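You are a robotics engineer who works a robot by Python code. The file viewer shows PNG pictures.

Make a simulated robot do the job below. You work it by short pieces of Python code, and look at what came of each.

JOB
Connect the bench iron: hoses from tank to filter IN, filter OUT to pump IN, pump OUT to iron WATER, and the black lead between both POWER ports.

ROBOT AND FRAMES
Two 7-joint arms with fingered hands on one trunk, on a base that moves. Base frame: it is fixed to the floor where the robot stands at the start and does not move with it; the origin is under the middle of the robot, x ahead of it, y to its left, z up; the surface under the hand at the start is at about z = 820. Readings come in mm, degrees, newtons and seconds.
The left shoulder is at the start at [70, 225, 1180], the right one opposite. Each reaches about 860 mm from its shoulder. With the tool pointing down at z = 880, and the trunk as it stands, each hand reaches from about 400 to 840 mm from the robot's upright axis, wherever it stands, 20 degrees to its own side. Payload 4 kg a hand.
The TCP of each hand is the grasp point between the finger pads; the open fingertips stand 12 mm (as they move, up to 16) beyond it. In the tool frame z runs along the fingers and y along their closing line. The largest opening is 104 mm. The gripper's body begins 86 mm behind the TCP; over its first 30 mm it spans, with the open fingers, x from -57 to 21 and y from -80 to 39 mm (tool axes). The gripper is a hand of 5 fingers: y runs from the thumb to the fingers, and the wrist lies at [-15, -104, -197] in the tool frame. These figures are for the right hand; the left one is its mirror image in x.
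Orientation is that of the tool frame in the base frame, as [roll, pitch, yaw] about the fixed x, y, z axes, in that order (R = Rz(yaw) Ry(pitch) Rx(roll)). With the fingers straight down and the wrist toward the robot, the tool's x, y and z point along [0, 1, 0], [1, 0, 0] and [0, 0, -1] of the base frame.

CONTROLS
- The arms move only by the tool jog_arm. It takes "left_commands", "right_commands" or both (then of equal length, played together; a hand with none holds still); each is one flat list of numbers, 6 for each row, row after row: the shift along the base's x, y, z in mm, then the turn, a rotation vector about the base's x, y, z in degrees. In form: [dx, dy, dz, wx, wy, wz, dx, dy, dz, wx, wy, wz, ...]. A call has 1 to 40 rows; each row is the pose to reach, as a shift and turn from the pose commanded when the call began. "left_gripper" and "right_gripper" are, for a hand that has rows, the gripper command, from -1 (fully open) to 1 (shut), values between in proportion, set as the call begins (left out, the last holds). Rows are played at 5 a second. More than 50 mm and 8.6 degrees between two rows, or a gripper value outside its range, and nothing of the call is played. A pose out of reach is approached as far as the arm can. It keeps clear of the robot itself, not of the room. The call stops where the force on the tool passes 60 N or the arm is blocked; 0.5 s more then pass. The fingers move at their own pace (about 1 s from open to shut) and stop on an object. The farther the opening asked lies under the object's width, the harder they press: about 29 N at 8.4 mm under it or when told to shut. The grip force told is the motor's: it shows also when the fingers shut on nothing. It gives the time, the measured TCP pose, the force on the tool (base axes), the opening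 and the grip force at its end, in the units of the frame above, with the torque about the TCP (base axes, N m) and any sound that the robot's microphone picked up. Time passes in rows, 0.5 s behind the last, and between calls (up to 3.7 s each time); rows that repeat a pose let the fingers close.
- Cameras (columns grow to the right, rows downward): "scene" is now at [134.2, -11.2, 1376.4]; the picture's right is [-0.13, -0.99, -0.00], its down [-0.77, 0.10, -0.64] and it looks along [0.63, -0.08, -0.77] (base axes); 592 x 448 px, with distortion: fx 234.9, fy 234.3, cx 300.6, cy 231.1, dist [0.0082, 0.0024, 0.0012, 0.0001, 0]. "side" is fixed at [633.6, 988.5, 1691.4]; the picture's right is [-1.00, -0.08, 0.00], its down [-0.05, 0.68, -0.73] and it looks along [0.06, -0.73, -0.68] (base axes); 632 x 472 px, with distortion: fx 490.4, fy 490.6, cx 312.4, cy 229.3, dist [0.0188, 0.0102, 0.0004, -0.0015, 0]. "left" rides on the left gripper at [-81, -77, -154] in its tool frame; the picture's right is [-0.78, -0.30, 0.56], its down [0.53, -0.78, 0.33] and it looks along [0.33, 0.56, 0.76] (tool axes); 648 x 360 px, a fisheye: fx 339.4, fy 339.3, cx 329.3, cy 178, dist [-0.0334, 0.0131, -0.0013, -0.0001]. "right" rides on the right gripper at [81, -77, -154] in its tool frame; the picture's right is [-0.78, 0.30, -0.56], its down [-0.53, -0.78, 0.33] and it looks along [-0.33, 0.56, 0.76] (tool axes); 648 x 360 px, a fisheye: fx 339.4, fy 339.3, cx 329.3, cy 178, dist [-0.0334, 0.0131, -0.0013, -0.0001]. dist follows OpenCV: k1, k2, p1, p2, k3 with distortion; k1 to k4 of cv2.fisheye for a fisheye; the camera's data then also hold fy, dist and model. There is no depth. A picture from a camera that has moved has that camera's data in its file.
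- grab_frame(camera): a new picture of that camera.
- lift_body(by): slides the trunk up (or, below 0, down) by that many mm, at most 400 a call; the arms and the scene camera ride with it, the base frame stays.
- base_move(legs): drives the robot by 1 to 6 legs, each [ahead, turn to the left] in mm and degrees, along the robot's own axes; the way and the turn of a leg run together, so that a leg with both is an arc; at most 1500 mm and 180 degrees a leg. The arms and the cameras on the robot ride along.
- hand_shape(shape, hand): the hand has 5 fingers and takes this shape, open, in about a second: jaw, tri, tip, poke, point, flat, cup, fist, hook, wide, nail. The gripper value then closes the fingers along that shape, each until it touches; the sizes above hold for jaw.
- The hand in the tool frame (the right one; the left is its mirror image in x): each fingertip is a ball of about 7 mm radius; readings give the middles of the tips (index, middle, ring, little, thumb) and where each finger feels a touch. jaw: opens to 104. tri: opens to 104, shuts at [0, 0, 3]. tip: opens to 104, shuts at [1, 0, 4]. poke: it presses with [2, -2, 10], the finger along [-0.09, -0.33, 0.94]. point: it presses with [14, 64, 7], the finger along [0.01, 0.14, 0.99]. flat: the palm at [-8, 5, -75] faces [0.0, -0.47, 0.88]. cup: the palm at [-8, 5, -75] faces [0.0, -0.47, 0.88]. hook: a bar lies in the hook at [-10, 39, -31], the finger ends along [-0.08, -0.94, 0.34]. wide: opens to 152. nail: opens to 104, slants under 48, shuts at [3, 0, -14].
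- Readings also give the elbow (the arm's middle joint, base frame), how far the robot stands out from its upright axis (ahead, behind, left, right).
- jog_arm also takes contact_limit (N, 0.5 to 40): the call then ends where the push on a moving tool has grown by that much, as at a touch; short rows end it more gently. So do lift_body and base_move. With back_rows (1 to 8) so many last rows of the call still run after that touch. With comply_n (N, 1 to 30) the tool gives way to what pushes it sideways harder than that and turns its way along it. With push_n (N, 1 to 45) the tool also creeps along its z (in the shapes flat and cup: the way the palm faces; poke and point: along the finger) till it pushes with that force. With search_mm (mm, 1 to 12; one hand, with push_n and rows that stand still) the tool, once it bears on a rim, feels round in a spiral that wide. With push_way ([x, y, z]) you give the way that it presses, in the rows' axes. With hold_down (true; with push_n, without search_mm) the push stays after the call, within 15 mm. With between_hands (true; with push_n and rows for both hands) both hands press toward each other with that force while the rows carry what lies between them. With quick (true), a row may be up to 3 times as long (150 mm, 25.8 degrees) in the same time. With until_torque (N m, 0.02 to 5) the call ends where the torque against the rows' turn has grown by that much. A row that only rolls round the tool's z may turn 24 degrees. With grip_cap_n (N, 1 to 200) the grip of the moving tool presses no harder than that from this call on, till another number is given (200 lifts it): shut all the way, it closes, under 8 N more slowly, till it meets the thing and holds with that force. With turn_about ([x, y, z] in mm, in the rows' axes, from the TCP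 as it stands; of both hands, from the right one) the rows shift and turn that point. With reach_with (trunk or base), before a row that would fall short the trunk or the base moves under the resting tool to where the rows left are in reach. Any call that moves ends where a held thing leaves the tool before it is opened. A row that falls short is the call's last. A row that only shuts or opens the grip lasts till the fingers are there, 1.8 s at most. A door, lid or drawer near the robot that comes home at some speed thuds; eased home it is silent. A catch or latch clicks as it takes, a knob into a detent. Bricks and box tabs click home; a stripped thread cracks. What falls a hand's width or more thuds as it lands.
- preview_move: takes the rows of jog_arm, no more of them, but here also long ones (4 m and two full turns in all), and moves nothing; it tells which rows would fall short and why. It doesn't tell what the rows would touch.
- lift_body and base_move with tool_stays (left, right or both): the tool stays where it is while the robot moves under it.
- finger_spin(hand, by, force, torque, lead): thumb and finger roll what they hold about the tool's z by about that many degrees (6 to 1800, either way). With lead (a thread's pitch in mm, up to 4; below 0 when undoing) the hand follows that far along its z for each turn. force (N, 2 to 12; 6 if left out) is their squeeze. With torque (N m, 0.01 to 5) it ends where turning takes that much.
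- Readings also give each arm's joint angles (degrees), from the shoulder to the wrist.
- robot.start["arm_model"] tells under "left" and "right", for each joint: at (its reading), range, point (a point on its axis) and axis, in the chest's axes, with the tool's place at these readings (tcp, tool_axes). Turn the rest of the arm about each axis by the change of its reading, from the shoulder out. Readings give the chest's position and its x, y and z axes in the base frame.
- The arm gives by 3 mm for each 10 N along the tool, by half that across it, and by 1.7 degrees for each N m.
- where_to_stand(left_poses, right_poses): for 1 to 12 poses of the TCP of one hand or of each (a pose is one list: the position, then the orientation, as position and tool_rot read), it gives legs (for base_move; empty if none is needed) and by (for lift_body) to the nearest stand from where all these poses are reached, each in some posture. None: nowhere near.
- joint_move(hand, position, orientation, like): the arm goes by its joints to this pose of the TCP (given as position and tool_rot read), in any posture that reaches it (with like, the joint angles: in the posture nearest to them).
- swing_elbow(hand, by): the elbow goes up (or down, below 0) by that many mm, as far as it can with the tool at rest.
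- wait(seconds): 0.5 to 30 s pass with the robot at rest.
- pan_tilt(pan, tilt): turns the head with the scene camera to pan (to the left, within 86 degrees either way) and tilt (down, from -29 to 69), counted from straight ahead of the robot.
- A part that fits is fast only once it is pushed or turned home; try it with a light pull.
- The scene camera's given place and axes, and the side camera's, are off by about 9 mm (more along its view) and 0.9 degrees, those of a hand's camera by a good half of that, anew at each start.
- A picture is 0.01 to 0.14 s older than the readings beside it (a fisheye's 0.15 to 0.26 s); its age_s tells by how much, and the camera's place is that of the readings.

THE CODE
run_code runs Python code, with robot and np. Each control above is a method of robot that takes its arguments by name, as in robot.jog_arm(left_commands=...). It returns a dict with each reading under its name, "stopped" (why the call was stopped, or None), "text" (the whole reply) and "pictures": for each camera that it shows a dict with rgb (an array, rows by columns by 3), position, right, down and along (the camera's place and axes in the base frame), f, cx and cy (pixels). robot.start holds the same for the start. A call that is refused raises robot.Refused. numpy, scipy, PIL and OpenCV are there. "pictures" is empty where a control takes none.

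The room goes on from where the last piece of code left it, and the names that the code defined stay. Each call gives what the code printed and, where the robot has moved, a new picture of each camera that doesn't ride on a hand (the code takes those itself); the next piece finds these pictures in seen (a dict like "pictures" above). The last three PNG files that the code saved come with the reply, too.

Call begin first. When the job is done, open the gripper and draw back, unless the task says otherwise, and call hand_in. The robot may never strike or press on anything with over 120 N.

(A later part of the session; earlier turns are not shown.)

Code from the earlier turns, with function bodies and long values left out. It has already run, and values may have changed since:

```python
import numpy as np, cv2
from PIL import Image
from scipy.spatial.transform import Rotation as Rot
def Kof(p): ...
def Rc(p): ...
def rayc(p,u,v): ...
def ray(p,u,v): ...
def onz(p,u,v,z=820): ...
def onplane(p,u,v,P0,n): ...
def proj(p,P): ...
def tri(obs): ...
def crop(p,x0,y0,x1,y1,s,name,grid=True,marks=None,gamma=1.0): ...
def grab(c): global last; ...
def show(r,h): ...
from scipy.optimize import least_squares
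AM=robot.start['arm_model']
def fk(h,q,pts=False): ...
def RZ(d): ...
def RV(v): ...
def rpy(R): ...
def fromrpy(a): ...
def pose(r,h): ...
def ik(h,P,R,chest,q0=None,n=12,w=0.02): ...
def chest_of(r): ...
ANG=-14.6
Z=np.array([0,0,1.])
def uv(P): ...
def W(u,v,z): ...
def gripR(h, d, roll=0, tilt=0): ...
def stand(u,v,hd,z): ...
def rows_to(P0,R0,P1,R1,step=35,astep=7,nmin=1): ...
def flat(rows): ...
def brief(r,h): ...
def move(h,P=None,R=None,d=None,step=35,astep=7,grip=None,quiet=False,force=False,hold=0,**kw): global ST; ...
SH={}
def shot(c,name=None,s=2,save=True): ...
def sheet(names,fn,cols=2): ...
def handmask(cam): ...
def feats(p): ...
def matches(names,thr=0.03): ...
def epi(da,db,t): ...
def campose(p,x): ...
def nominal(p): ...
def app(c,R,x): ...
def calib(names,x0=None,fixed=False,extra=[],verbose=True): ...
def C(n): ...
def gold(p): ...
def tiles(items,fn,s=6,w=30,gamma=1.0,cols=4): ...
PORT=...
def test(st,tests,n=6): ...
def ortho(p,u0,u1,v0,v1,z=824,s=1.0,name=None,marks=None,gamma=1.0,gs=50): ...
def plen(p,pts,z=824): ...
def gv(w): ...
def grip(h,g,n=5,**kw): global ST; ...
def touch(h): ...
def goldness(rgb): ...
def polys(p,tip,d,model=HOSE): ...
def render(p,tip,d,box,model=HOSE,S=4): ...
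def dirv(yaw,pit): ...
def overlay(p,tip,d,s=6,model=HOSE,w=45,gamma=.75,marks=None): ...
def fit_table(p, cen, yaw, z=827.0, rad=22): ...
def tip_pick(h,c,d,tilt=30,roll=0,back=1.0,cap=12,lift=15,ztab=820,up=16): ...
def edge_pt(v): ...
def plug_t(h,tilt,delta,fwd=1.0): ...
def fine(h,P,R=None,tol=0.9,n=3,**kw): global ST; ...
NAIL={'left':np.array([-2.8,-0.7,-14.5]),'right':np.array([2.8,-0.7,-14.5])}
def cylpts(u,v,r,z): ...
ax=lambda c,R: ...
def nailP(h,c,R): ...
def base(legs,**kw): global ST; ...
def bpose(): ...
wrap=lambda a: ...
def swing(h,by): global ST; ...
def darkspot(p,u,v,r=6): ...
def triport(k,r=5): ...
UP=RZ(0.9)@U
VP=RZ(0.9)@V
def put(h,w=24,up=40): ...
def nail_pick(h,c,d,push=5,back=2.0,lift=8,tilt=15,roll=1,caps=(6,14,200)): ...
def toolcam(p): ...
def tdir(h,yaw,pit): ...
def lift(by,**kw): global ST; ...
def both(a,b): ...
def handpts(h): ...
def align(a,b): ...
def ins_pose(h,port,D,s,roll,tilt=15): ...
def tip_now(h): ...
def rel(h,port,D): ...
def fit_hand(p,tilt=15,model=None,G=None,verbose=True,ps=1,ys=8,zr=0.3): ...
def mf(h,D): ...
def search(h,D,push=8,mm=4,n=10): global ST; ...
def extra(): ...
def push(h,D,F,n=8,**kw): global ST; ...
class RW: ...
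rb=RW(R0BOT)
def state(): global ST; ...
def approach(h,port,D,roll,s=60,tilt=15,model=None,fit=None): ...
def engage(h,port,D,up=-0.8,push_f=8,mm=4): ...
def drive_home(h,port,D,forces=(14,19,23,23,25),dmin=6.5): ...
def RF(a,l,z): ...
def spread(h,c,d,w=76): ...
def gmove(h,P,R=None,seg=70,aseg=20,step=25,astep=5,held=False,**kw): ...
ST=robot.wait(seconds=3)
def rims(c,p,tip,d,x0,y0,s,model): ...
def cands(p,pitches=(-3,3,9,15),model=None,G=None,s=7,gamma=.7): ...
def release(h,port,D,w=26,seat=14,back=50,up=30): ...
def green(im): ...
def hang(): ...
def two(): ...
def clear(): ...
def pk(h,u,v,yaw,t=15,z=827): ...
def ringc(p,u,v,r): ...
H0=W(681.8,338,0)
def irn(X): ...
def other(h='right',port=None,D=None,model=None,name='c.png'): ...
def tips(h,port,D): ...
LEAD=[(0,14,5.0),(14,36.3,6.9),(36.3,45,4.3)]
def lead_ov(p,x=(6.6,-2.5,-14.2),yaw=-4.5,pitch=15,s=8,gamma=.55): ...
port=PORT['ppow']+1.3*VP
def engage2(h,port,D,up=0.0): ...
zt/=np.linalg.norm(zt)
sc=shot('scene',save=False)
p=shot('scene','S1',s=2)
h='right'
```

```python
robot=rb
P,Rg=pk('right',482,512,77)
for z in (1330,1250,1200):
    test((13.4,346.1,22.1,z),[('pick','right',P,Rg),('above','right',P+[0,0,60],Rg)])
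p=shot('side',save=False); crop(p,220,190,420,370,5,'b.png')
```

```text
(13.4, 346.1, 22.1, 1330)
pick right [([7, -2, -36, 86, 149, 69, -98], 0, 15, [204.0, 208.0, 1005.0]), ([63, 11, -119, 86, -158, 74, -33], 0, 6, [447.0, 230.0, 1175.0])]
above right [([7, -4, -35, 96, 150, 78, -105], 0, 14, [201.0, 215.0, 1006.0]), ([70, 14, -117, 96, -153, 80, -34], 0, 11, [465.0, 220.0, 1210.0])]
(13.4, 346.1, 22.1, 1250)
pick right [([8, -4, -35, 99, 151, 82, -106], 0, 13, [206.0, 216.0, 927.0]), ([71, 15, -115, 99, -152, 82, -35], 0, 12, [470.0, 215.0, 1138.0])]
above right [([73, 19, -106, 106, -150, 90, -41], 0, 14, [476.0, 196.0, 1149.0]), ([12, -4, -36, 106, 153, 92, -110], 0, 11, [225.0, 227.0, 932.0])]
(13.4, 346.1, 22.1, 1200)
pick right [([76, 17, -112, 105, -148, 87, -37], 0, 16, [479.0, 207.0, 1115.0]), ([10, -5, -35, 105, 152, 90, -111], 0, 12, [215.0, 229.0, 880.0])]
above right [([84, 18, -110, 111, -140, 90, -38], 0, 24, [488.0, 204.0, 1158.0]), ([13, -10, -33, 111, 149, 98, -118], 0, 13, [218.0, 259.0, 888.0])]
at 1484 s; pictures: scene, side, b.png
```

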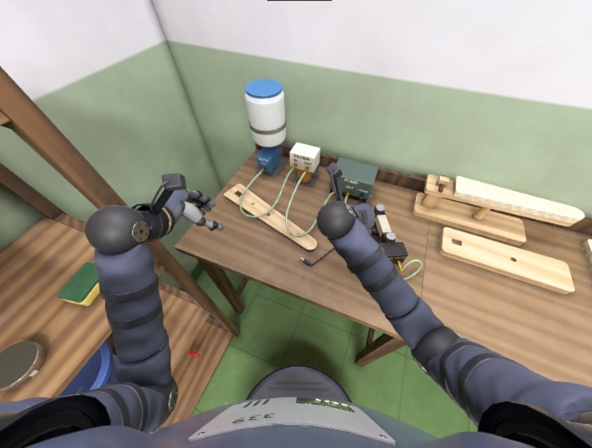

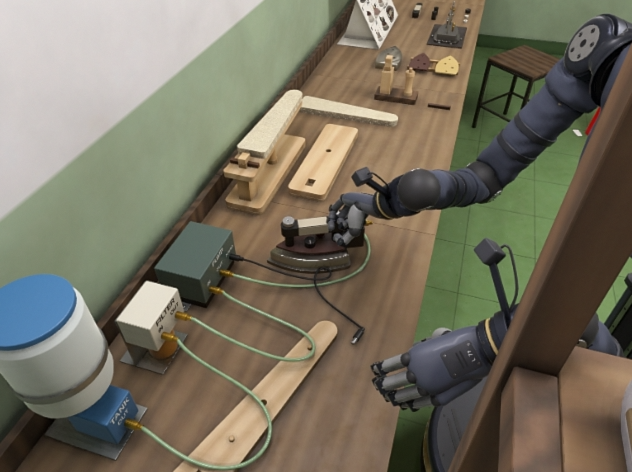

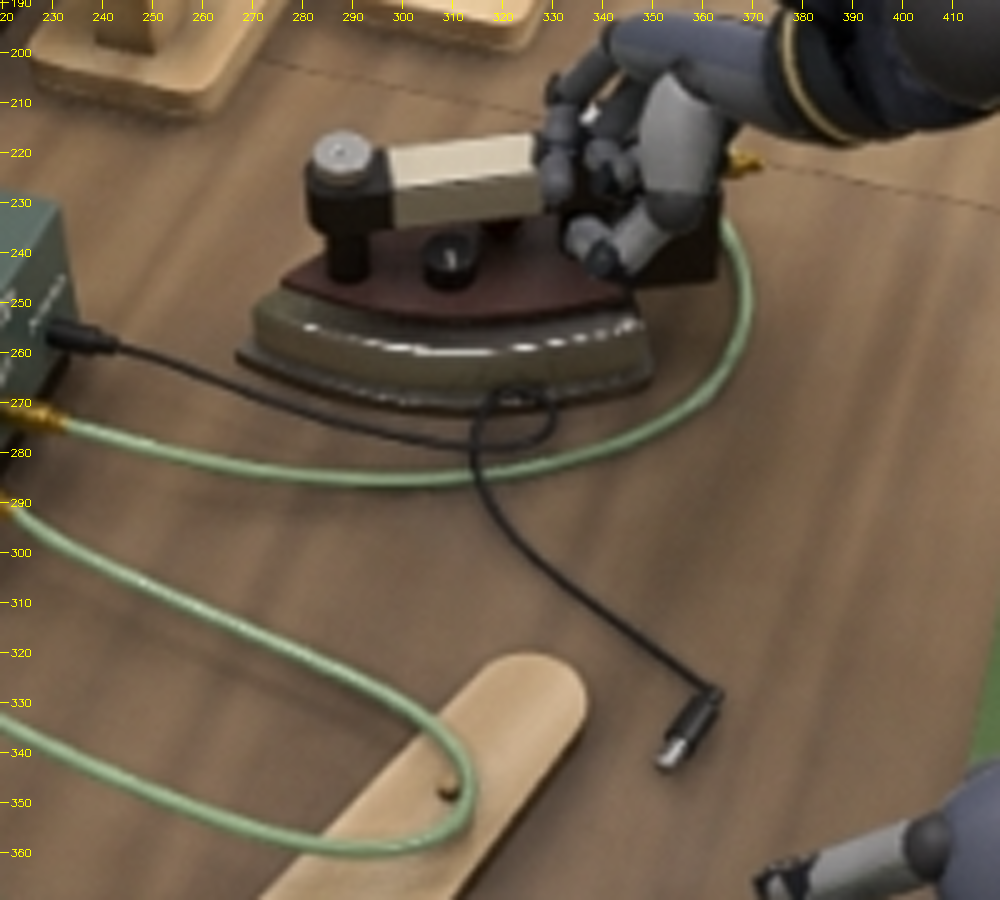

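```python
robot=rb
h='right'
P,Rg=pk('right',482,512,77)
gmove(h,P+[0,0,130],Rg)
gmove(h,P+[0,0,55],Rg)
p=shot(h,'L1',s=2)
ortho(C(p),420,580,440,600,z=826.8,s=6,name='b.png',gs=10,gamma=.8)
```

```text
right uvz [485.6 513.6 942.8] rpy [179.7 -14.9  62. ] F(uvz) [-0.1  0.2  0.1] w 22.9 gf 0.0 elb [ 313.  187. 1040.] q [25, 9, -53, 104, -12, -97, 90] chest z 1331.0 stop None
right uvz [482.7 513.4 866. ] rpy [-179.9  -15.4   62.4] F(uvz) [ 0.3 -0.  -0.1] w 22.9 gf 0.0 elb [ 294.  172. 1029.] q [21, 10, -56, 95, -14, -85, 95] chest z 1330.9 stop None
at 1490 s; pictures: scene, side, L1.png, b.png
```

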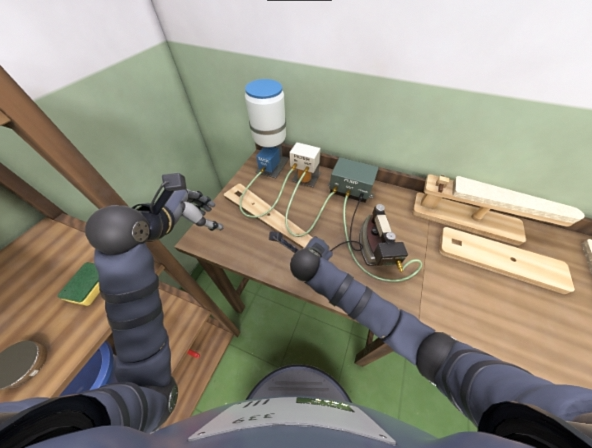

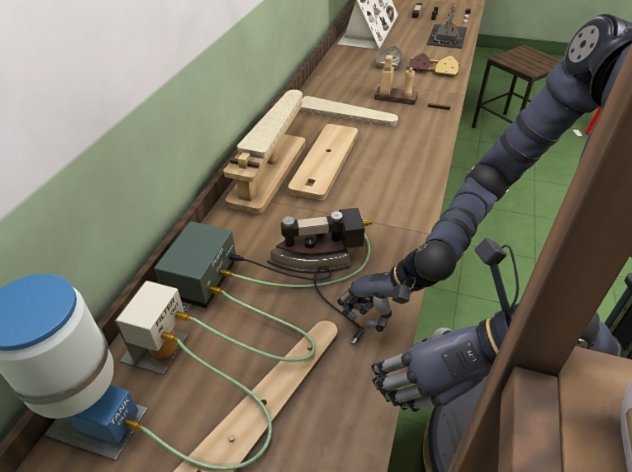

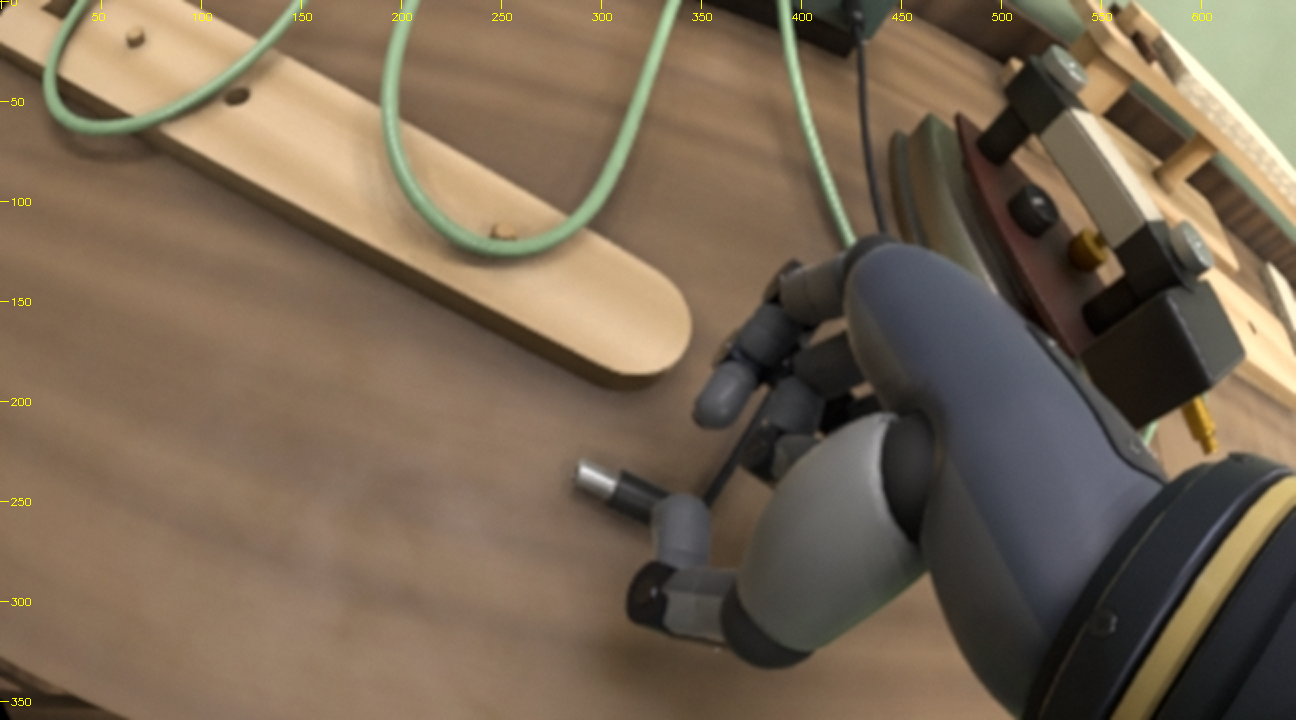

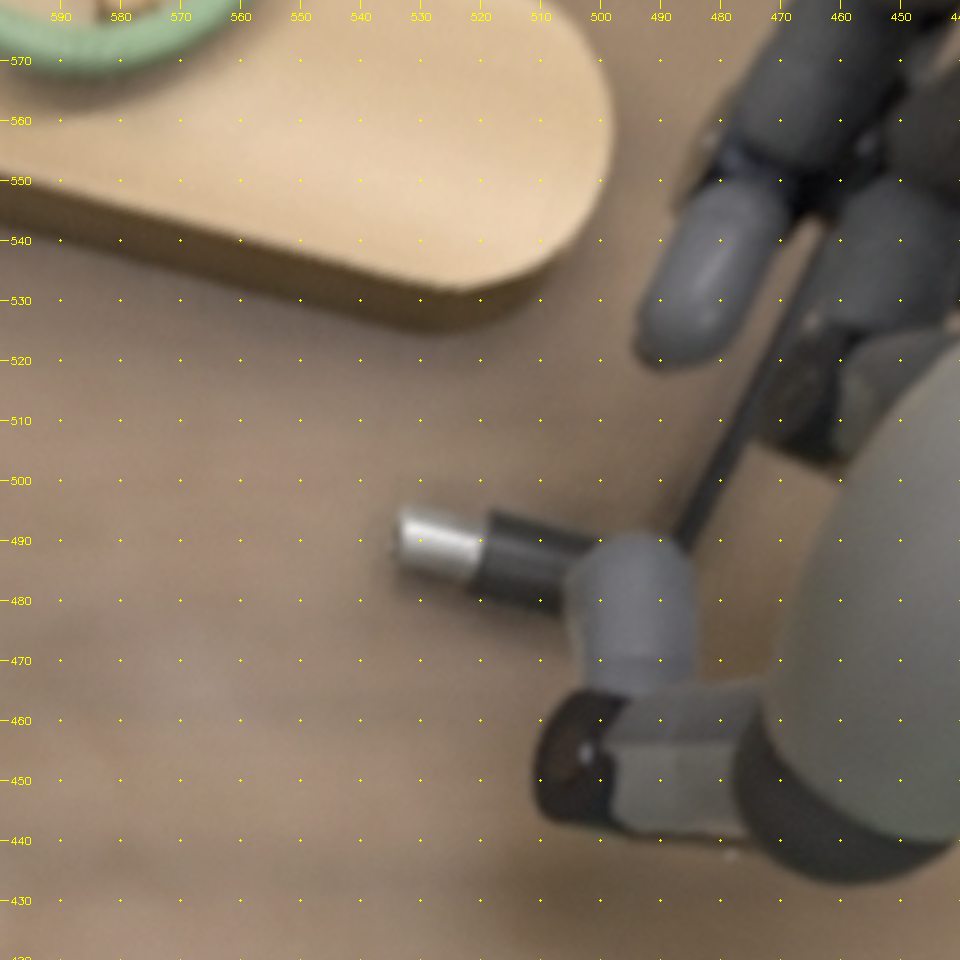

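```python
robot=rb
h='right'
print(ST['right_fingertips'],NAIL, LEAD)
d=dirv(77.5,0); tip=W(490.5,534,826.8)
i1=overlay(C('L1'),tip,d,s=8,model=LEAD,gamma=.7)
move(h,d=W(18,-12,0),step=12,hold=1)
p=shot(h,'L2',save=False)
i2=overlay(C('L2'),tip,d,s=8,model=LEAD,gamma=.7)
Image.fromarray(np.hstack([i1,i2])).save('a.png')
ortho(C(p),440,560,460,560,z=826.8,s=8,name='b.png',gs=10,gamma=.8)
```

```text
[[1.4, 18.2, -13.7], [-9.0, -4.0, -47.7], [-24.6, -7.0, -55.4], [-35.9, -8.1, -61.6], [2.9, -19.7, -15.2]] {'left': array([ -2.8,  -0.7, -14.5]), 'right': array([  2.8,  -0.7, -14.5])} [(0, 14, 5.0), (14, 36.3, 6.9), (36.3, 45, 4.3)]
right uvz [500.3 499.6 865.1] rpy [-179.8  -15.4   62.4] F(uvz) [-0.4  0.4 -0.3] w 22.9 gf 0.1 elb [ 306.  160. 1035.] q [22, 13, -55, 95, -12, -83, 95] chest z 1331.1 stop None
at 1492 s; pictures: scene, side, a.png, b.png
```

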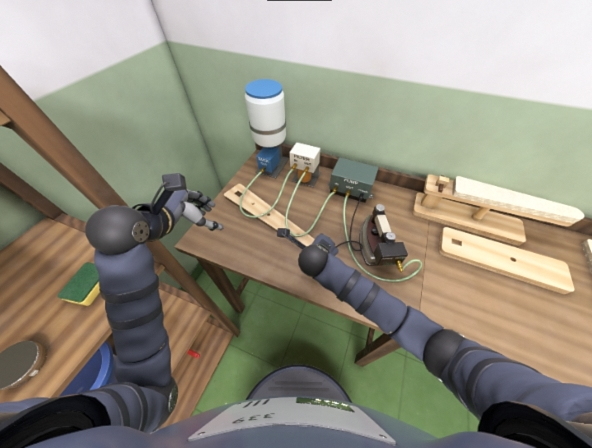

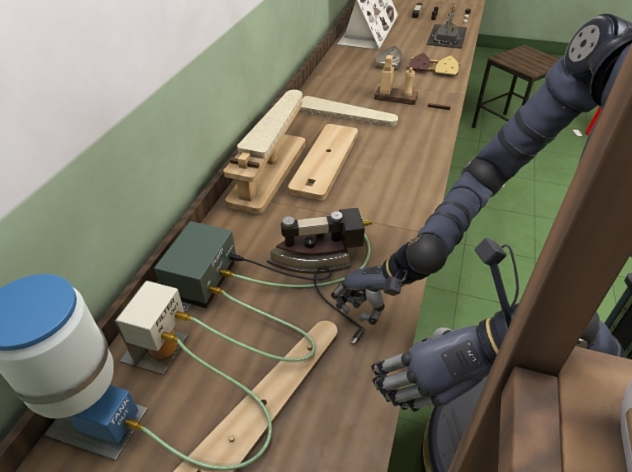

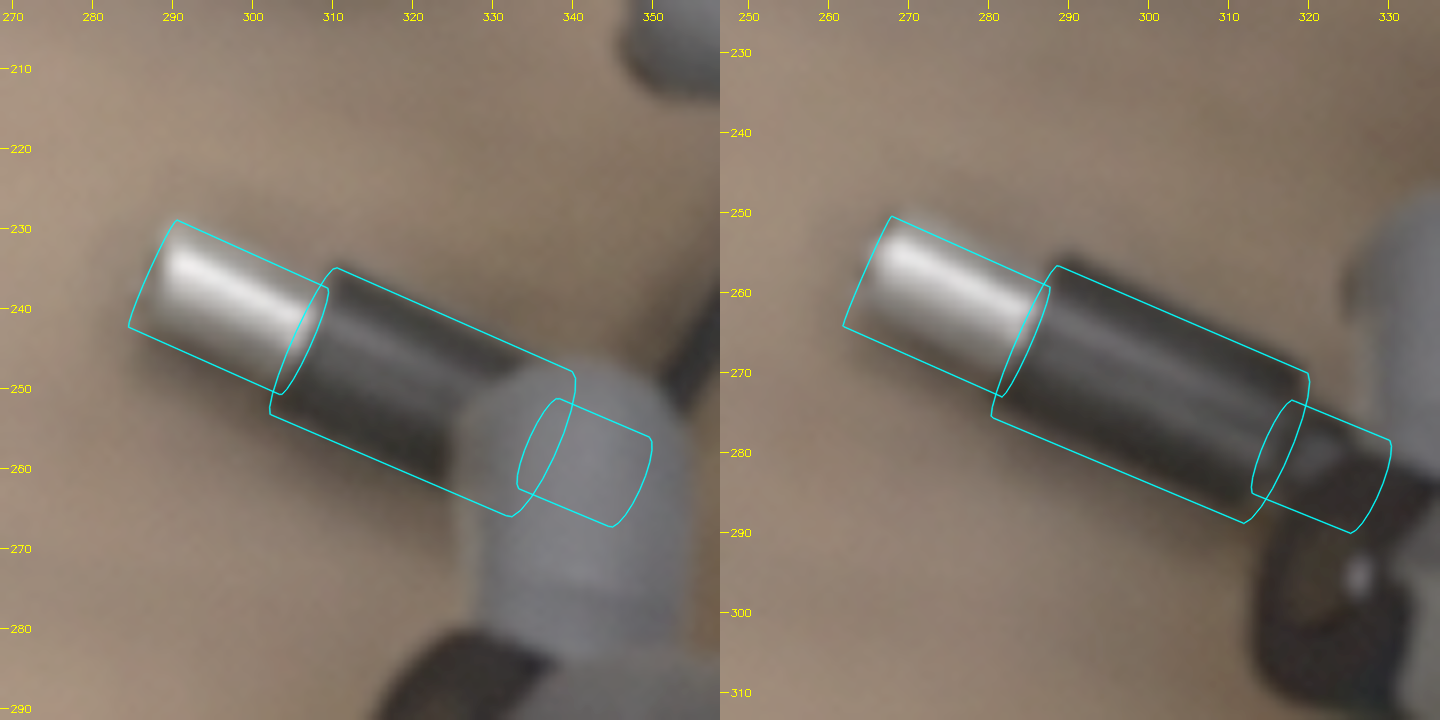

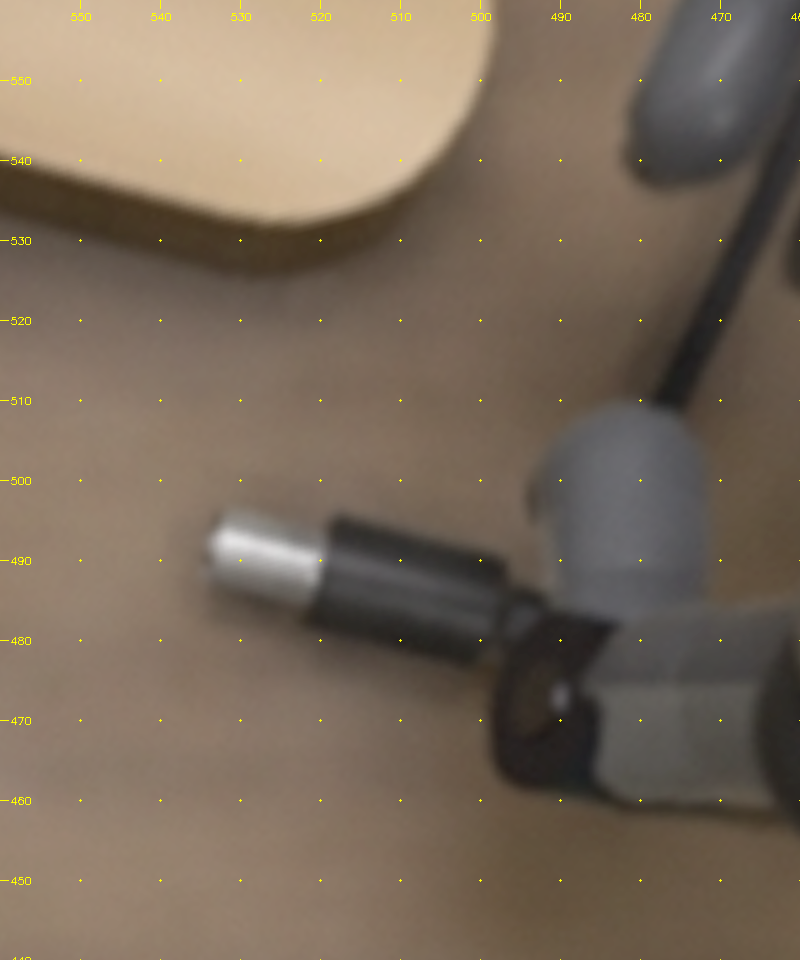

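```python
robot=rb
h='right'
d=dirv(77.0,0); c=W(491,534,826.8)-25.2*d
grip(h,gv(24),n=3)
ok=nail_pick(h,c,d,back=4); print(ok)
```

```text
right uvz [500.6 499.2 866.1] rpy [-179.9  -15.4   62.4] F(uvz) [ 0.  -0.5 -0.3] w 22.9 gf 0.1 elb [ 304.  160. 1033.] q [22, 13, -55, 95, -12, -83, 95] chest z 1331.1 stop None
  tips [[1.4, 18.2, -13.7], [-9.0, -4.0, -47.7]] [2.9, -19.7, -15.2] touch None
right uvz [484.9 508.8 825.1] rpy [179.2 -14.6  62.7] F(uvz) [ 0.5 -0.1 -0.6] w 22.9 gf 0.0 elb [ 292.  168. 1028.] q [20, 10, -57, 88, -17, -79, 98] chest z 1331.1 stop None
  fine 2 err [-0.3  0.3 -0.4]
right uvz [485.  505.1 815.1] rpy [178.9 -14.8  62.8] F(uvz) [ 0.7 -0.2  1.5] w 24.4 gf 0.1 elb [ 289.  168. 1024.] q [20, 11, -58, 86, -17, -77, 100] chest z 1330.3 stop stopped in row 6 (right hand): the force on the tool changed by as much as was asked; the commanded pose now lies on the row's line, as far along as the tool got
  tips [2.4, 19.7, -14.0] [2.9, -20.8, -15.1] touch [None, None, None, None, [-1.6, -22.0, -6.8]]
  ball centres at [483.9 504.3 829.8]
right uvz [484.9 505.7 813.7] rpy [178.7 -15.1  63. ] F(uvz) [-1.3  1.   4.2] w 10.9 gf 6.3 elb [ 289.  168. 1024.] q [20, 10, -58, 86, -17, -77, 100] chest z 1330.9 stop None
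  tips [[4.5, 12.3, -14.1], [-7.8, -1.7, -58.2]] [3.5, -13.1, -16.2] touch [[3.4, 8.1, -13.9], None, None, None, [1.5, -9.9, -13.0]]
right uvz [484.8 505.6 813.6] rpy [178.8 -15.1  63. ] F(uvz) [-1.   1.1  4.1] w 9.4 gf 14.3 elb [ 291.  165. 1026.] q [20, 10, -58, 86, -17, -77, 100] chest z 1330.9 stop None
  tips [[6.3, 10.7, -14.2], [-7.8, -1.7, -58.2]] [3.5, -13.1, -16.2] touch [[6.0, 7.0, -14.0], None, None, None, [2.6, -9.1, -13.7]]
right uvz [485.3 506.1 813.5] rpy [178.7 -15.1  63. ] F(uvz) [-0.6  0.5  5. ] w 8.9 gf 28.9 elb [ 291.  165. 1026.] q [20, 10, -58, 86, -18, -76, 100] chest z 1330.9 stop None
  tips [[3.6, 10.1, -14.0], [-7.8, -1.7, -58.2]] [3.5, -13.1, -16.2] touch [[2.8, 6.6, -13.4], None, None, None, [3.7, -9.2, -15.2]]
right uvz [485.1 505.4 816.8] rpy [178.9 -14.9  62.7] F(uvz) [-1.  -0.5  0. ] w 7.8 gf 12.9 elb [ 289.  168. 1026.] q [20, 10, -58, 87, -17, -78, 100] chest z 1330.1 stop None
  off by 4.8
  tips [3.7, 10.6, -13.8] [2.7, -14.0, -15.1] touch [[3.9, 6.2, -14.0], None, None, None, [2.9, -8.9, -13.7]]
True
at 1504 s; pictures: scene, side, a.png
```

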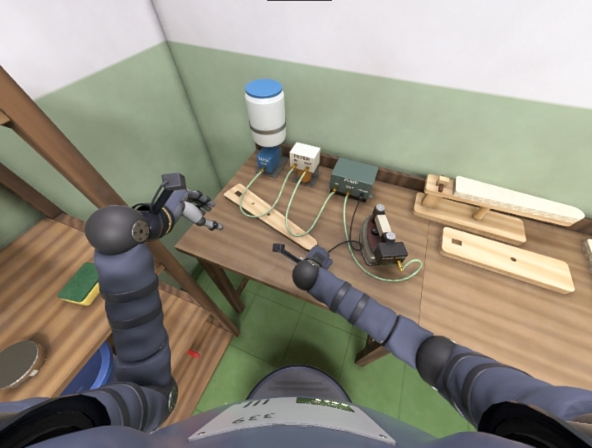

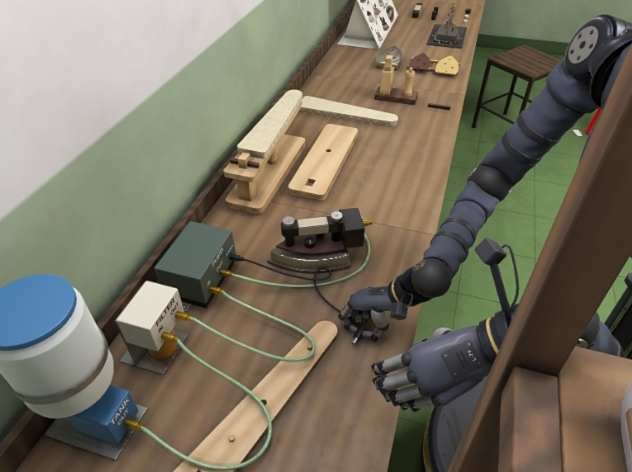

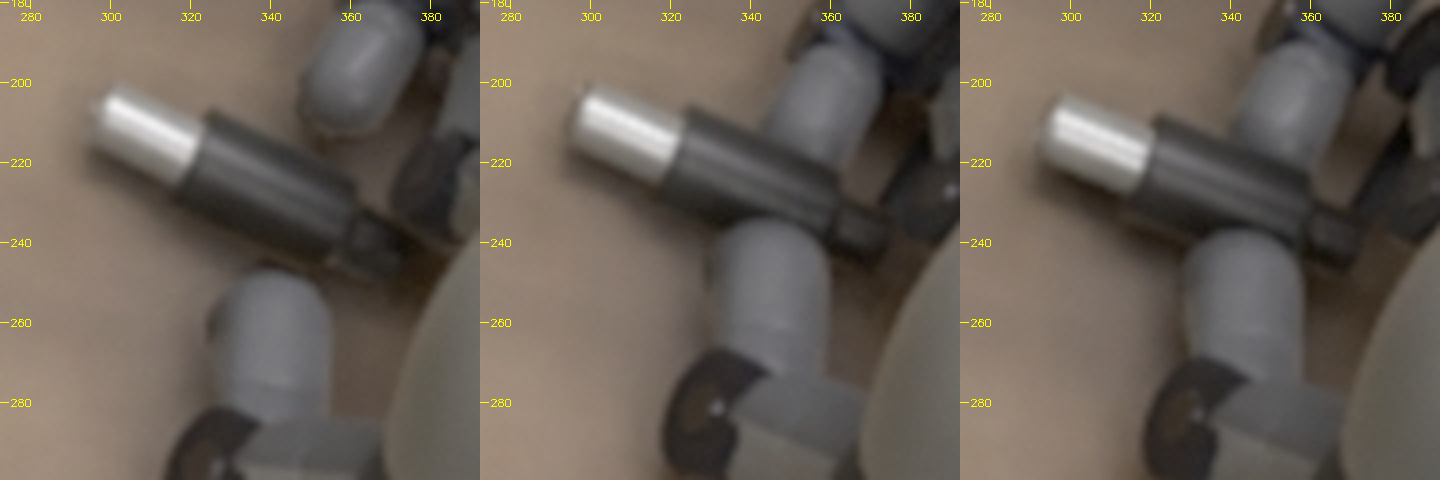

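```python
robot=rb
h='right'
move(h,d=[0,0,10],step=3,hold=1); touch(h)
p=shot(h,'L3',save=False); i1=lead_ov(p,x=(7.5,-1.6,-14.0),yaw=0,pitch=15)
move(h,d=[0,0,15],step=4,hold=1); touch(h)
p=shot(h,'L4',save=False); i2=lead_ov(p,x=(7.5,-1.6,-14.0),yaw=0,pitch=15)
Image.fromarray(np.hstack([i1,i2])).save('a.png')
```

```text
right uvz [487.1 506.4 828. ] rpy [178.7 -15.   62.8] F(uvz) [0.4 0.5 0.5] w 7.9 gf 13.2 elb [ 291.  169. 1023.] q [20, 11, -57, 89, -17, -79, 99] chest z 1330.1 stop None
  tips [5.3, 9.4, -13.3] [2.7, -14.0, -15.1] touch [[3.7, 5.6, -14.2], None, None, None, [3.8, -9.1, -15.5]]
tip [31.8 -1.6 -7.5]
right uvz [486.9 504.1 842. ] rpy [178.8 -14.9  62.7] F(uvz) [-0.7 -0.4 -0.2] w 7.9 gf 12.6 elb [ 293.  162. 1025.] q [20, 11, -56, 92, -16, -81, 97] chest z 1330.1 stop None
  tips [5.3, 9.4, -13.3] [2.7, -14.0, -15.1] touch [[4.3, 6.3, -13.8], None, None, None, [3.5, -9.3, -15.7]]
tip [31.8 -1.6 -7.5]
at 1508 s; pictures: scene, side, a.png
```

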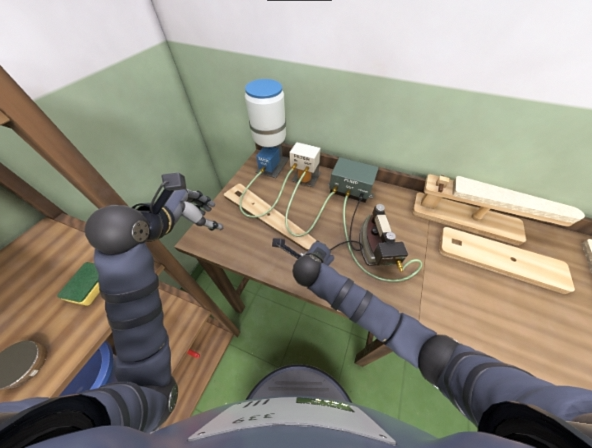

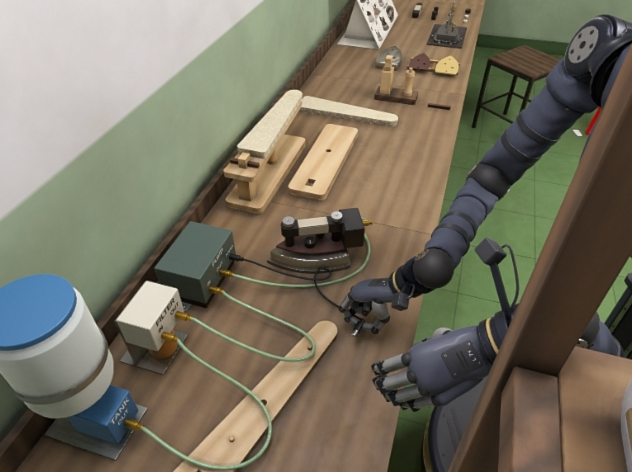

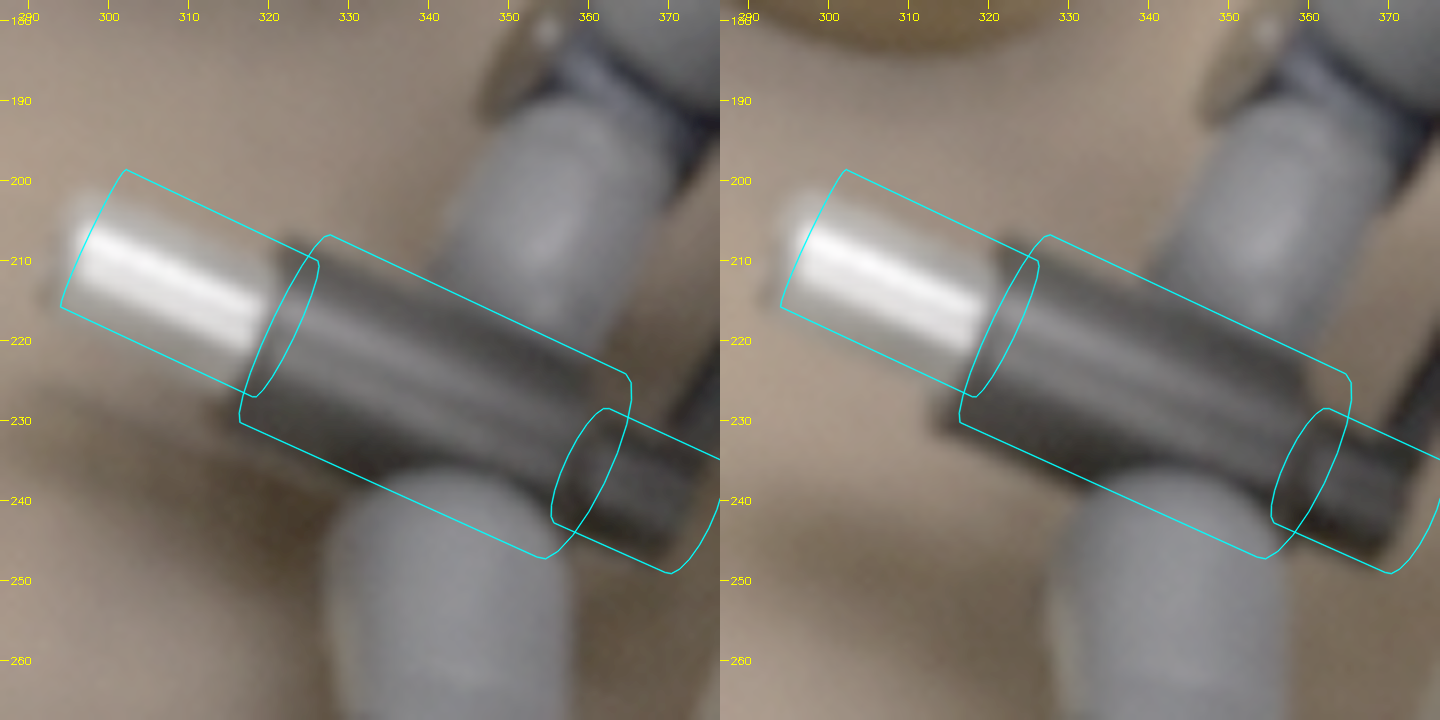

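```python
robot=rb
h='right'
i1=lead_ov(C('L4') if False else SH['L4'],x=(9.6,-2.2,-13.6),yaw=1.5,pitch=14); Image.fromarray(i1).save('a.png')
D0=dirv(24.2,0); print(uv(PORT['ipw']),uv(PORT['iwa']),uv(H0))
port=W(568.2,308.2,897.3)
def pts(h,P,R):
    s=1 if h=='right' else -1
    return P+R@np.array([81*s,-77,-154]),P+R@np.array([-15*s,-104,-197])
for roll in (-15,-22):
    Pr,Rr=ins_pose('right',port,D0,-14,roll)
    for lt in (0,15,25):
      for lr in (0,10):
        Rl=gripR('left',-D0,lr,lt); Pl=W(672.5,334.3,927.6)
        cr,wr=pts('right',Pr,Rr); cl,wl=pts('left',Pl,Rl)
        print(roll,lt,lr,'cams',uv(cr),uv(cl),round(np.linalg.norm(cr-cl)),'wr',uv(wr),'wl',uv(wl))
Pr,Rr=ins_pose('right',port,D0,-14,-20); Pr2,_=ins_pose('right',port,D0,60,-20)
Rl=gripR('left',-D0,5,22); Pl=W(672.5,334.3,927.6)
for st in [(162,355,-14,1330),(162,355,-14,1250),(120,380,-5,1300),(100,400,0,1300),(130,420,-10,1300)]:
    test(st,[('ins','right',Pr,Rr),('stage','right',Pr2,Rr),('hold','left',Pl,Rl),('hold0','left',Pl-39*D0,Rl)])
```

```text
tip [34.  -1.6 -7.5]
[568.2 308.2 897.3] [584.9 271.8 897. ] [681.8 338.    0. ]
-15 0 0 cams [ 542.2  420.2 1026. ] [ 567.1  371.3 1081.6] 78 wr [ 435.5  403.3 1037.6] wl [ 643.5  435.3 1124.6]
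-15 0 10 cams [ 542.2  420.2 1026. ] [ 556.6  394.7 1065.9] 49 wr [ 435.5  403.3 1037.6] wl [ 630.2  465.1 1103.5]
-15 15 0 cams [ 542.2  420.2 1026. ] [ 605.9  388.8 1097.3] 101 wr [ 435.5  403.3 1037.6] wl [ 689.6  456.  1114. ]
-15 15 10 cams [ 542.2  420.2 1026. ] [ 594.3  414.6 1081.4] 76 wr [ 435.5  403.3 1037.6] wl [ 677.   484.1 1093.1]
-15 25 0 cams [ 542.2  420.2 1026. ] [ 633.3  401.1 1101.4] 120 wr [ 435.5  403.3 1037.6] wl [ 718.2  468.9 1099.8]
-15 25 10 cams [ 542.2  420.2 1026. ] [ 621.4  427.6 1085.4] 99 wr [ 435.5  403.3 1037.6] wl [ 706.6  494.7 1079.1]
-22 0 0 cams [ 536.1  433.7 1011.3] [ 567.1  371.3 1081.6] 99 wr [ 429.   417.9 1019.3] wl [ 643.5  435.3 1124.6]
-22 0 10 cams [ 536.1  433.7 1011.3] [ 556.6  394.7 1065.9] 70 wr [ 429.   417.9 1019.3] wl [ 630.2  465.1 1103.5]
-22 15 0 cams [ 536.1  433.7 1011.3] [ 605.9  388.8 1097.3] 120 wr [ 429.   417.9 1019.3] wl [ 689.6  456.  1114. ]
-22 15 10 cams [ 536.1  433.7 1011.3] [ 594.3  414.6 1081.4] 93 wr [ 429.   417.9 1019.3] wl [ 677.   484.1 1093.1]
-22 25 0 cams [ 536.1  433.7 1011.3] [ 633.3  401.1 1101.4] 137 wr [ 429.   417.9 1019.3] wl [ 718.2  468.9 1099.8]
-22 25 10 cams [ 536.1  433.7 1011.3] [ 621.4  427.6 1085.4] 113 wr [ 429.   417.9 1019.3] wl [ 706.6  494.7 1079.1]
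(162, 355, -14, 1330)
ins right [([-5, -15, -52, 86, -72, -92, 100], 0, 8, [185.0, 224.0, 1016.0]), ([-14, -23, -42, 86, 96, 80, -83], 0, 0, [155.0, 270.0, 1036.0])]
stage right [([-16, -8, -53, 99, -76, -90, 99], 0, 15, [114.0, 198.0, 1015.0]), ([-26, -17, -43, 99, 93, 76, -83], 0, 6, [80.0, 257.0, 1045.0])]
hold left [([66, 45, -98, 88, -63, 30, 151], 0, 21, [555.0, 717.0, 1229.0]), ([92, 34, -140, 88, 12, 18, 96], 0, 7, [599.0, 659.0, 1326.0])]
hold0 left [([93, 33, -141, 96, 26, 11, 83], 0, 6, [600.0, 653.0, 1331.0]), ([46, 45, -71, 96, -91, 41, 167], 0, 5, [513.0, 724.0, 1161.0])]
(162, 355, -14, 1250)
ins right [([-5, -18, -54, 98, -74, -98, 87], 0, 5, [191.0, 235.0, 941.0]), ([-12, -23, -49, 98, 99, 89, -95], 0, 0, [164.0, 270.0, 956.0])]
stage right [([-16, -10, -56, 111, -79, -97, 86], 0, 13, [119.0, 212.0, 938.0]), ([-32, -23, -46, 111, 88, 76, -96], 0, 0, [68.0, 293.0, 990.0])]
hold left [([62, 49, -79, 97, -78, 43, 167], 0, 5, [540.0, 738.0, 1145.0]), ([108, 34, -147, 97, 15, 19, 101], 0, 0, [590.0, 663.0, 1318.0])]
hold0 left [([29, 33, -33, 104, -107, 71, 172], 0, 0, [471.0, 688.0, 1011.0]), ([109, 33, -147, 104, 24, 12, 93], 0, 0, [590.0, 658.0, 1324.0])]
(120, 380, -5, 1300)
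ins right [([-3, -13, -41, 95, -70, -92, 93], 0, 10, [178.0, 239.0, 982.0]), ([-10, -23, -32, 95, 99, 80, -90], 0, 0, [147.0, 290.0, 1002.0])]
stage right [([-15, -8, -43, 108, -74, -91, 92], 0, 15, [107.0, 214.0, 982.0]), ([-24, -19, -33, 108, 96, 76, -91], 0, 4, [71.0, 278.0, 1012.0])]
hold left [([72, 25, -98, 70, -56, 39, 145], 0, 27, [510.0, 696.0, 1203.0]), ([89, 19, -129, 70, -9, 30, 119], 0, 18, [533.0, 662.0, 1279.0])]
hold0 left [([61, 27, -82, 79, -79, 44, 160], 0, 12, [486.0, 708.0, 1157.0]), ([94, 16, -138, 79, 8, 22, 108], 0, 9, [536.0, 648.0, 1307.0])]
(100, 400, 0, 1300)
ins right [([-3, -11, -34, 98, -69, -91, 91], 0, 12, [170.0, 251.0, 978.0]), ([-9, -23, -23, 98, 100, 77, -93], 0, 0, [138.0, 311.0, 1001.0])]
stage right [([-15, -7, -35, 111, -72, -89, 91], 0, 16, [99.0, 227.0, 981.0]), ([-22, -18, -26, 111, 100, 75, -93], 0, 5, [68.0, 288.0, 1006.0])]
hold left [([74, 11, -102, 53, -45, 44, 137], 0, 34, [484.0, 668.0, 1208.0]), ([79, 9, -114, 53, -30, 40, 130], 0, 32, [491.0, 660.0, 1232.0])]
hold0 left [([70, 14, -95, 65, -61, 41, 149], 0, 23, [475.0, 688.0, 1189.0]), ([88, 7, -130, 65, -8, 29, 121], 0, 17, [498.0, 652.0, 1275.0])]
(130, 420, -10, 1300)
ins right [([-5, -12, -41, 98, -69, -87, 89], 0, 11, [161.0, 267.0, 980.0]), ([-7, -14, -38, 98, 108, 84, -92], 0, 9, [153.0, 281.0, 983.0])]
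stage right [([-17, -6, -41, 111, -72, -85, 89], 0, 17, [88.0, 247.0, 983.0]), ([-24, -15, -34, 111, 101, 74, -94], 0, 8, [65.0, 298.0, 1004.0])]
hold left [([63, 29, -83, 75, -76, 42, 159], 0, 13, [525.0, 723.0, 1166.0]), ([93, 19, -136, 76, 6, 23, 111], 0, 11, [566.0, 667.0, 1301.0])]
hold0 left [([96, 17, -140, 83, 20, 16, 100], 0, 7, [567.0, 655.0, 1318.0]), ([60, 30, -82, 83, -85, 40, 169], 0, 3, [518.0, 729.0, 1156.0])]
at 1508 s; pictures: a.png
```

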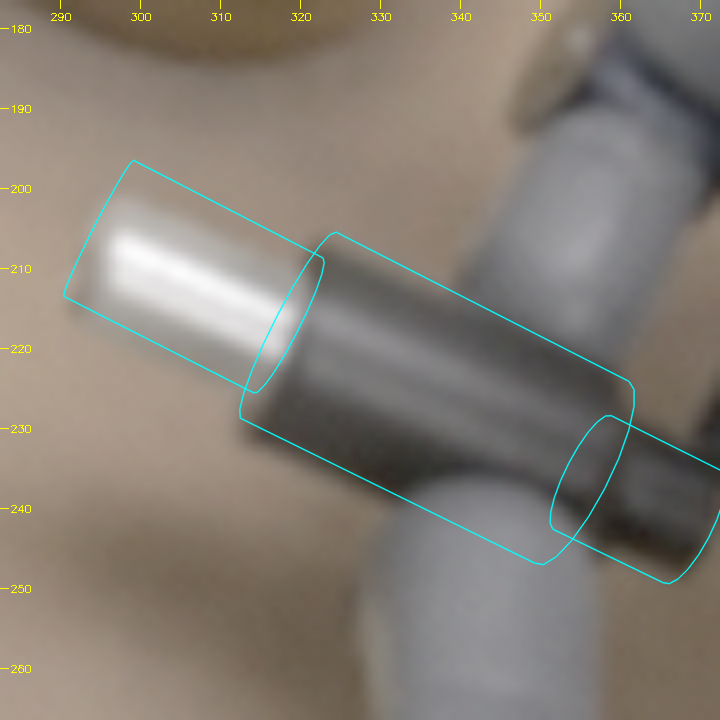

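```python
robot=rb
h='right'
i1=lead_ov(SH['L4'],x=(9.0,-2.8,-13.6),yaw=-2.5,pitch=14); Image.fromarray(i1).save('a.png')
Pr,Rr=ins_pose('right',port,D0,-14,-20); Pr2,_=ins_pose('right',port,D0,75,-20)
print(np.array(AM['left']['range']).tolist(),np.array(AM['right']['range']).tolist())
def family(h,P,R,st,q0,vals,j=2):
    out=[]
    cp,cR=stand(*st); Pl=cR.T@(np.array(P)-cp); Rl=cR.T@R; rg=np.array(AM[h]['range']); q=np.array(q0,float)
    for v in vals:
        def f(q):
            p,Rr=fk(h,q); return np.r_[p-Pl,200*Rot.from_matrix(Rr@Rl.T).as_rotvec(),0.5*(q[j]-v)]
        s=least_squares(f,np.clip(q,rg[:,0]+1,rg[:,1]-1),bounds=(rg[:,0],rg[:,1]),max_nfev=80); q=s.x
        print('   ',h,np.round(q).astype(int).tolist(),'err',round(np.linalg.norm(s.fun[:6]),1),'elb',uv(cR@fk(h,q,True)[2][3]+cp).round())
for st in [(162,355,-14,1330),(130,380,-8,1330),(110,380,-5,1330)]:
    print(st)
    family('right',Pr,Rr,st,[0,-10,-50,90,-60,-92,100],(-45,-60,-75))
    family('right',Pr2,Rr,st,[0,-10,-50,90,-60,-92,100],(-45,-60,-75))
    for lt in (0,10):
        Rl=gripR('left',-D0,3,lt); Pl=W(681.8,338,927.6)
        family('left',Pl,Rl,st,[30,30,20,100,20,-70,0],(0,25,50,75))
```

```text
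tip [33.4 -3.9 -7.5]
[[-66.0, 170.0], [-23.0, 147.0], [-147.0, 147.0], [2.0, 144.0], [-164.0, 164.0], [-115.0, 115.0], [-172.0, 172.0]] [[-66.0, 170.0], [-23.0, 147.0], [-147.0, 147.0], [2.0, 144.0], [-164.0, 164.0], [-115.0, 115.0], [-172.0, 172.0]]
(162, 355, -14, 1330)
    right [-10, -22, -45, 84, -81, -86, 102] err 0.0 elb [ 170.  260. 1031.]
    right [3, -12, -60, 84, -62, -102, 107] err 0.0 elb [ 222.  196. 1012.]
    right [17, -6, -75, 84, -43, -115, 117] err 0.0 elb [ 284.  150. 1019.]
    right [-26, -15, -45, 100, -86, -81, 101] err 0.0 elb [  78.  244. 1040.]
    right [-11, -3, -60, 100, -70, -101, 105] err 0.0 elb [ 135.  166. 1005.]
    right [3, 3, -74, 100, -55, -115, 112] err 0.1 elb [ 199.  117. 1000.]
    left [12, -3, 0, 102, 27, -87, -47] err 0.0 elb [ 365.  517. 1012.]
    left [15, -23, 19, 102, 11, -94, -67] err 0.5 elb [ 351.  413. 1040.]
    left [16, -23, 19, 101, 11, -95, -67] err 2.5 elb [ 352.  413. 1040.]
    left [16, -23, 20, 101, 11, -95, -68] err 4.5 elb [ 354.  413. 1041.]
    left [16, 1, 0, 95, 37, -90, -41] err 0.0 elb [ 393.  534. 1019.]
    left [21, -23, 25, 95, 12, -101, -65] err 0.0 elb [ 380.  409. 1050.]
    left [22, -23, 26, 95, 12, -102, -65] err 2.1 elb [ 382.  407. 1052.]
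    left [22, -23, 27, 94, 12, -102, -66] err 4.3 elb [ 385.  407. 1053.]
(130, 380, -8, 1330)
    right [-1, -13, -45, 87, -69, -94, 102] err 0.0 elb [ 189.  233. 1011.]
    right [11, -4, -60, 87, -51, -108, 110] err 0.0 elb [ 245.  176. 1010.]
    right [20, 0, -71, 87, -38, -115, 118] err 0.5 elb [ 288.  147. 1022.]
    right [-16, -6, -45, 103, -74, -91, 101] err 0.0 elb [  99.  209. 1013.]
    right [-2, 4, -60, 103, -59, -108, 108] err 0.0 elb [ 164.  140. 1000.]
    right [5, 8, -68, 103, -51, -115, 113] err 0.7 elb [ 199.  116. 1003.]
    left [21, -14, 0, 88, 20, -85, -53] err 0.0 elb [ 353.  498. 1038.]
    left [22, -23, 11, 87, 10, -88, -63] err 1.1 elb [ 345.  450. 1055.]
    left [23, -23, 12, 87, 11, -88, -63] err 3.0 elb [ 347.  450. 1056.]
    left [23, -23, 12, 87, 11, -88, -64] err 5.0 elb [ 349.  450. 1056.]
    left [26, -10, 0, 80, 29, -89, -48] err 0.0 elb [ 381.  516. 1046.]
    left [28, -23, 18, 80, 12, -94, -62] err 0.6 elb [ 373.  449. 1069.]
    left [29, -23, 19, 79, 12, -94, -62] err 2.8 elb [ 375.  449. 1070.]
    left [29, -23, 19, 79, 12, -94, -62] err 5.0 elb [ 377.  449. 1072.]
(110, 380, -5, 1330)
    right [3, -10, -45, 87, -64, -97, 103] err 0.0 elb [ 200.  219. 1009.]
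    right [15, -2, -60, 87, -46, -110, 112] err 0.0 elb [ 256.  168. 1014.]
    right [22, 2, -69, 87, -35, -115, 119] err 0.8 elb [ 290.  146. 1026.]
    right [-12, -4, -45, 102, -70, -95, 102] err 0.0 elb [ 112.  192. 1006.]
    right [2, 6, -60, 102, -55, -111, 110] err 0.0 elb [ 179.  129. 1001.]
    right [6, 9, -65, 102, -50, -115, 114] err 1.0 elb [ 200.  115. 1004.]
    left [26, -16, 0, 79, 19, -83, -55] err 0.0 elb [ 349.  496. 1054.]
    left [27, -23, 10, 79, 11, -85, -63] err 1.2 elb [ 343.  459. 1067.]
    left [27, -23, 11, 79, 11, -85, -63] err 3.2 elb [ 345.  459. 1068.]
    left [28, -23, 11, 78, 11, -86, -64] err 5.2 elb [ 347.  459. 1069.]
    left [31, -12, 0, 71, 27, -86, -51] err 0.0 elb [ 377.  514. 1065.]
    left [33, -23, 17, 71, 12, -90, -62] err 0.7 elb [ 371.  459. 1084.]
    left [34, -23, 18, 70, 12, -91, -62] err 3.1 elb [ 373.  459. 1086.]
    left [34, -23, 19, 69, 12, -91, -63] err 5.6 elb [ 376.  459. 1088.]
at 1508 s; pictures: a.png
```

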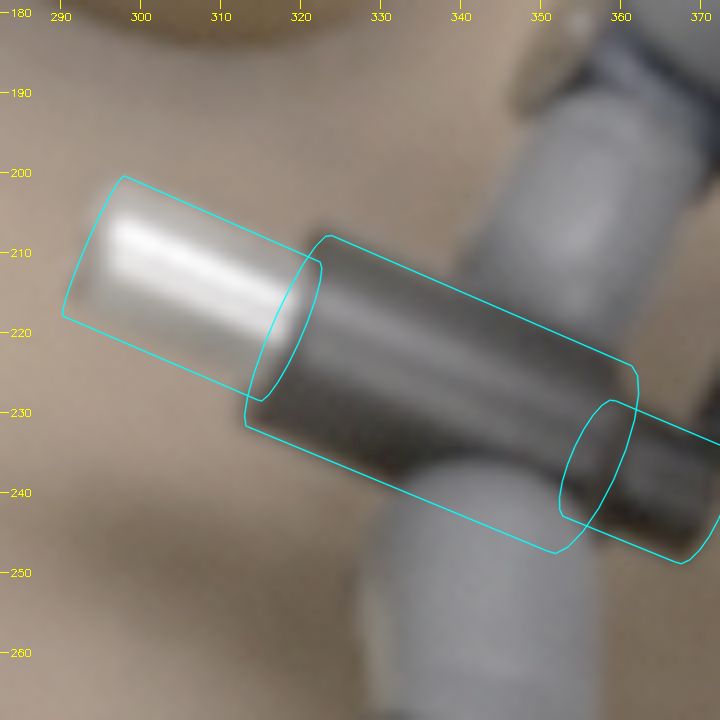

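```python
robot=rb
h='right'
ims=[];ims2=[]
def snap():
    ims.append(crop(shot('side',save=False),220,170,420,370,2.4,None))
    ims2.append(cv2.resize(lead_ov(shot(h,save=False),x=(8.8,-2.6,-13.6),yaw=-1.5,pitch=14),(480,480)))
for k in range(3):
    move(h,d=W(-3,-12,40),step=6,hold=1); 
    snap()
    if ST['right_gripper_width']<3 or np.linalg.norm(ST['right_contact_force'])>3: break
Image.fromarray(np.vstack([np.hstack(ims),np.hstack(ims2)])).save('a.png')
```

```text
right uvz [482.4 493.1 882. ] rpy [178.8 -15.   62.8] F(uvz) [-0.7 -0.2 -0.8] w 8.0 gf 13.5 elb [ 297.  154. 1027.] q [20, 13, -56, 100, -14, -88, 95] chest z 1330.1 stop None
tip [33.2 -3.2 -7.5]
right uvz [479.6 480.4 922.9] rpy [178.8 -15.   62.8] F(uvz) [ 0.1 -0.2 -0.4] w 8.0 gf 12.9 elb [ 303.  143. 1032.] q [21, 15, -53, 108, -13, -94, 91] chest z 1330.1 stop None
tip [33.2 -3.2 -7.5]
right uvz [476.5 470.1 962.8] rpy [178.8 -15.   62.8] F(uvz) [ 0.5 -0.3  0.1] w 8.0 gf 13.3 elb [ 314.  144. 1038.] q [22, 16, -52, 115, -11, -100, 89] chest z 1330.4 stop None
tip [33.2 -3.2 -7.5]
at 1516 s; pictures: scene, side, a.png
```

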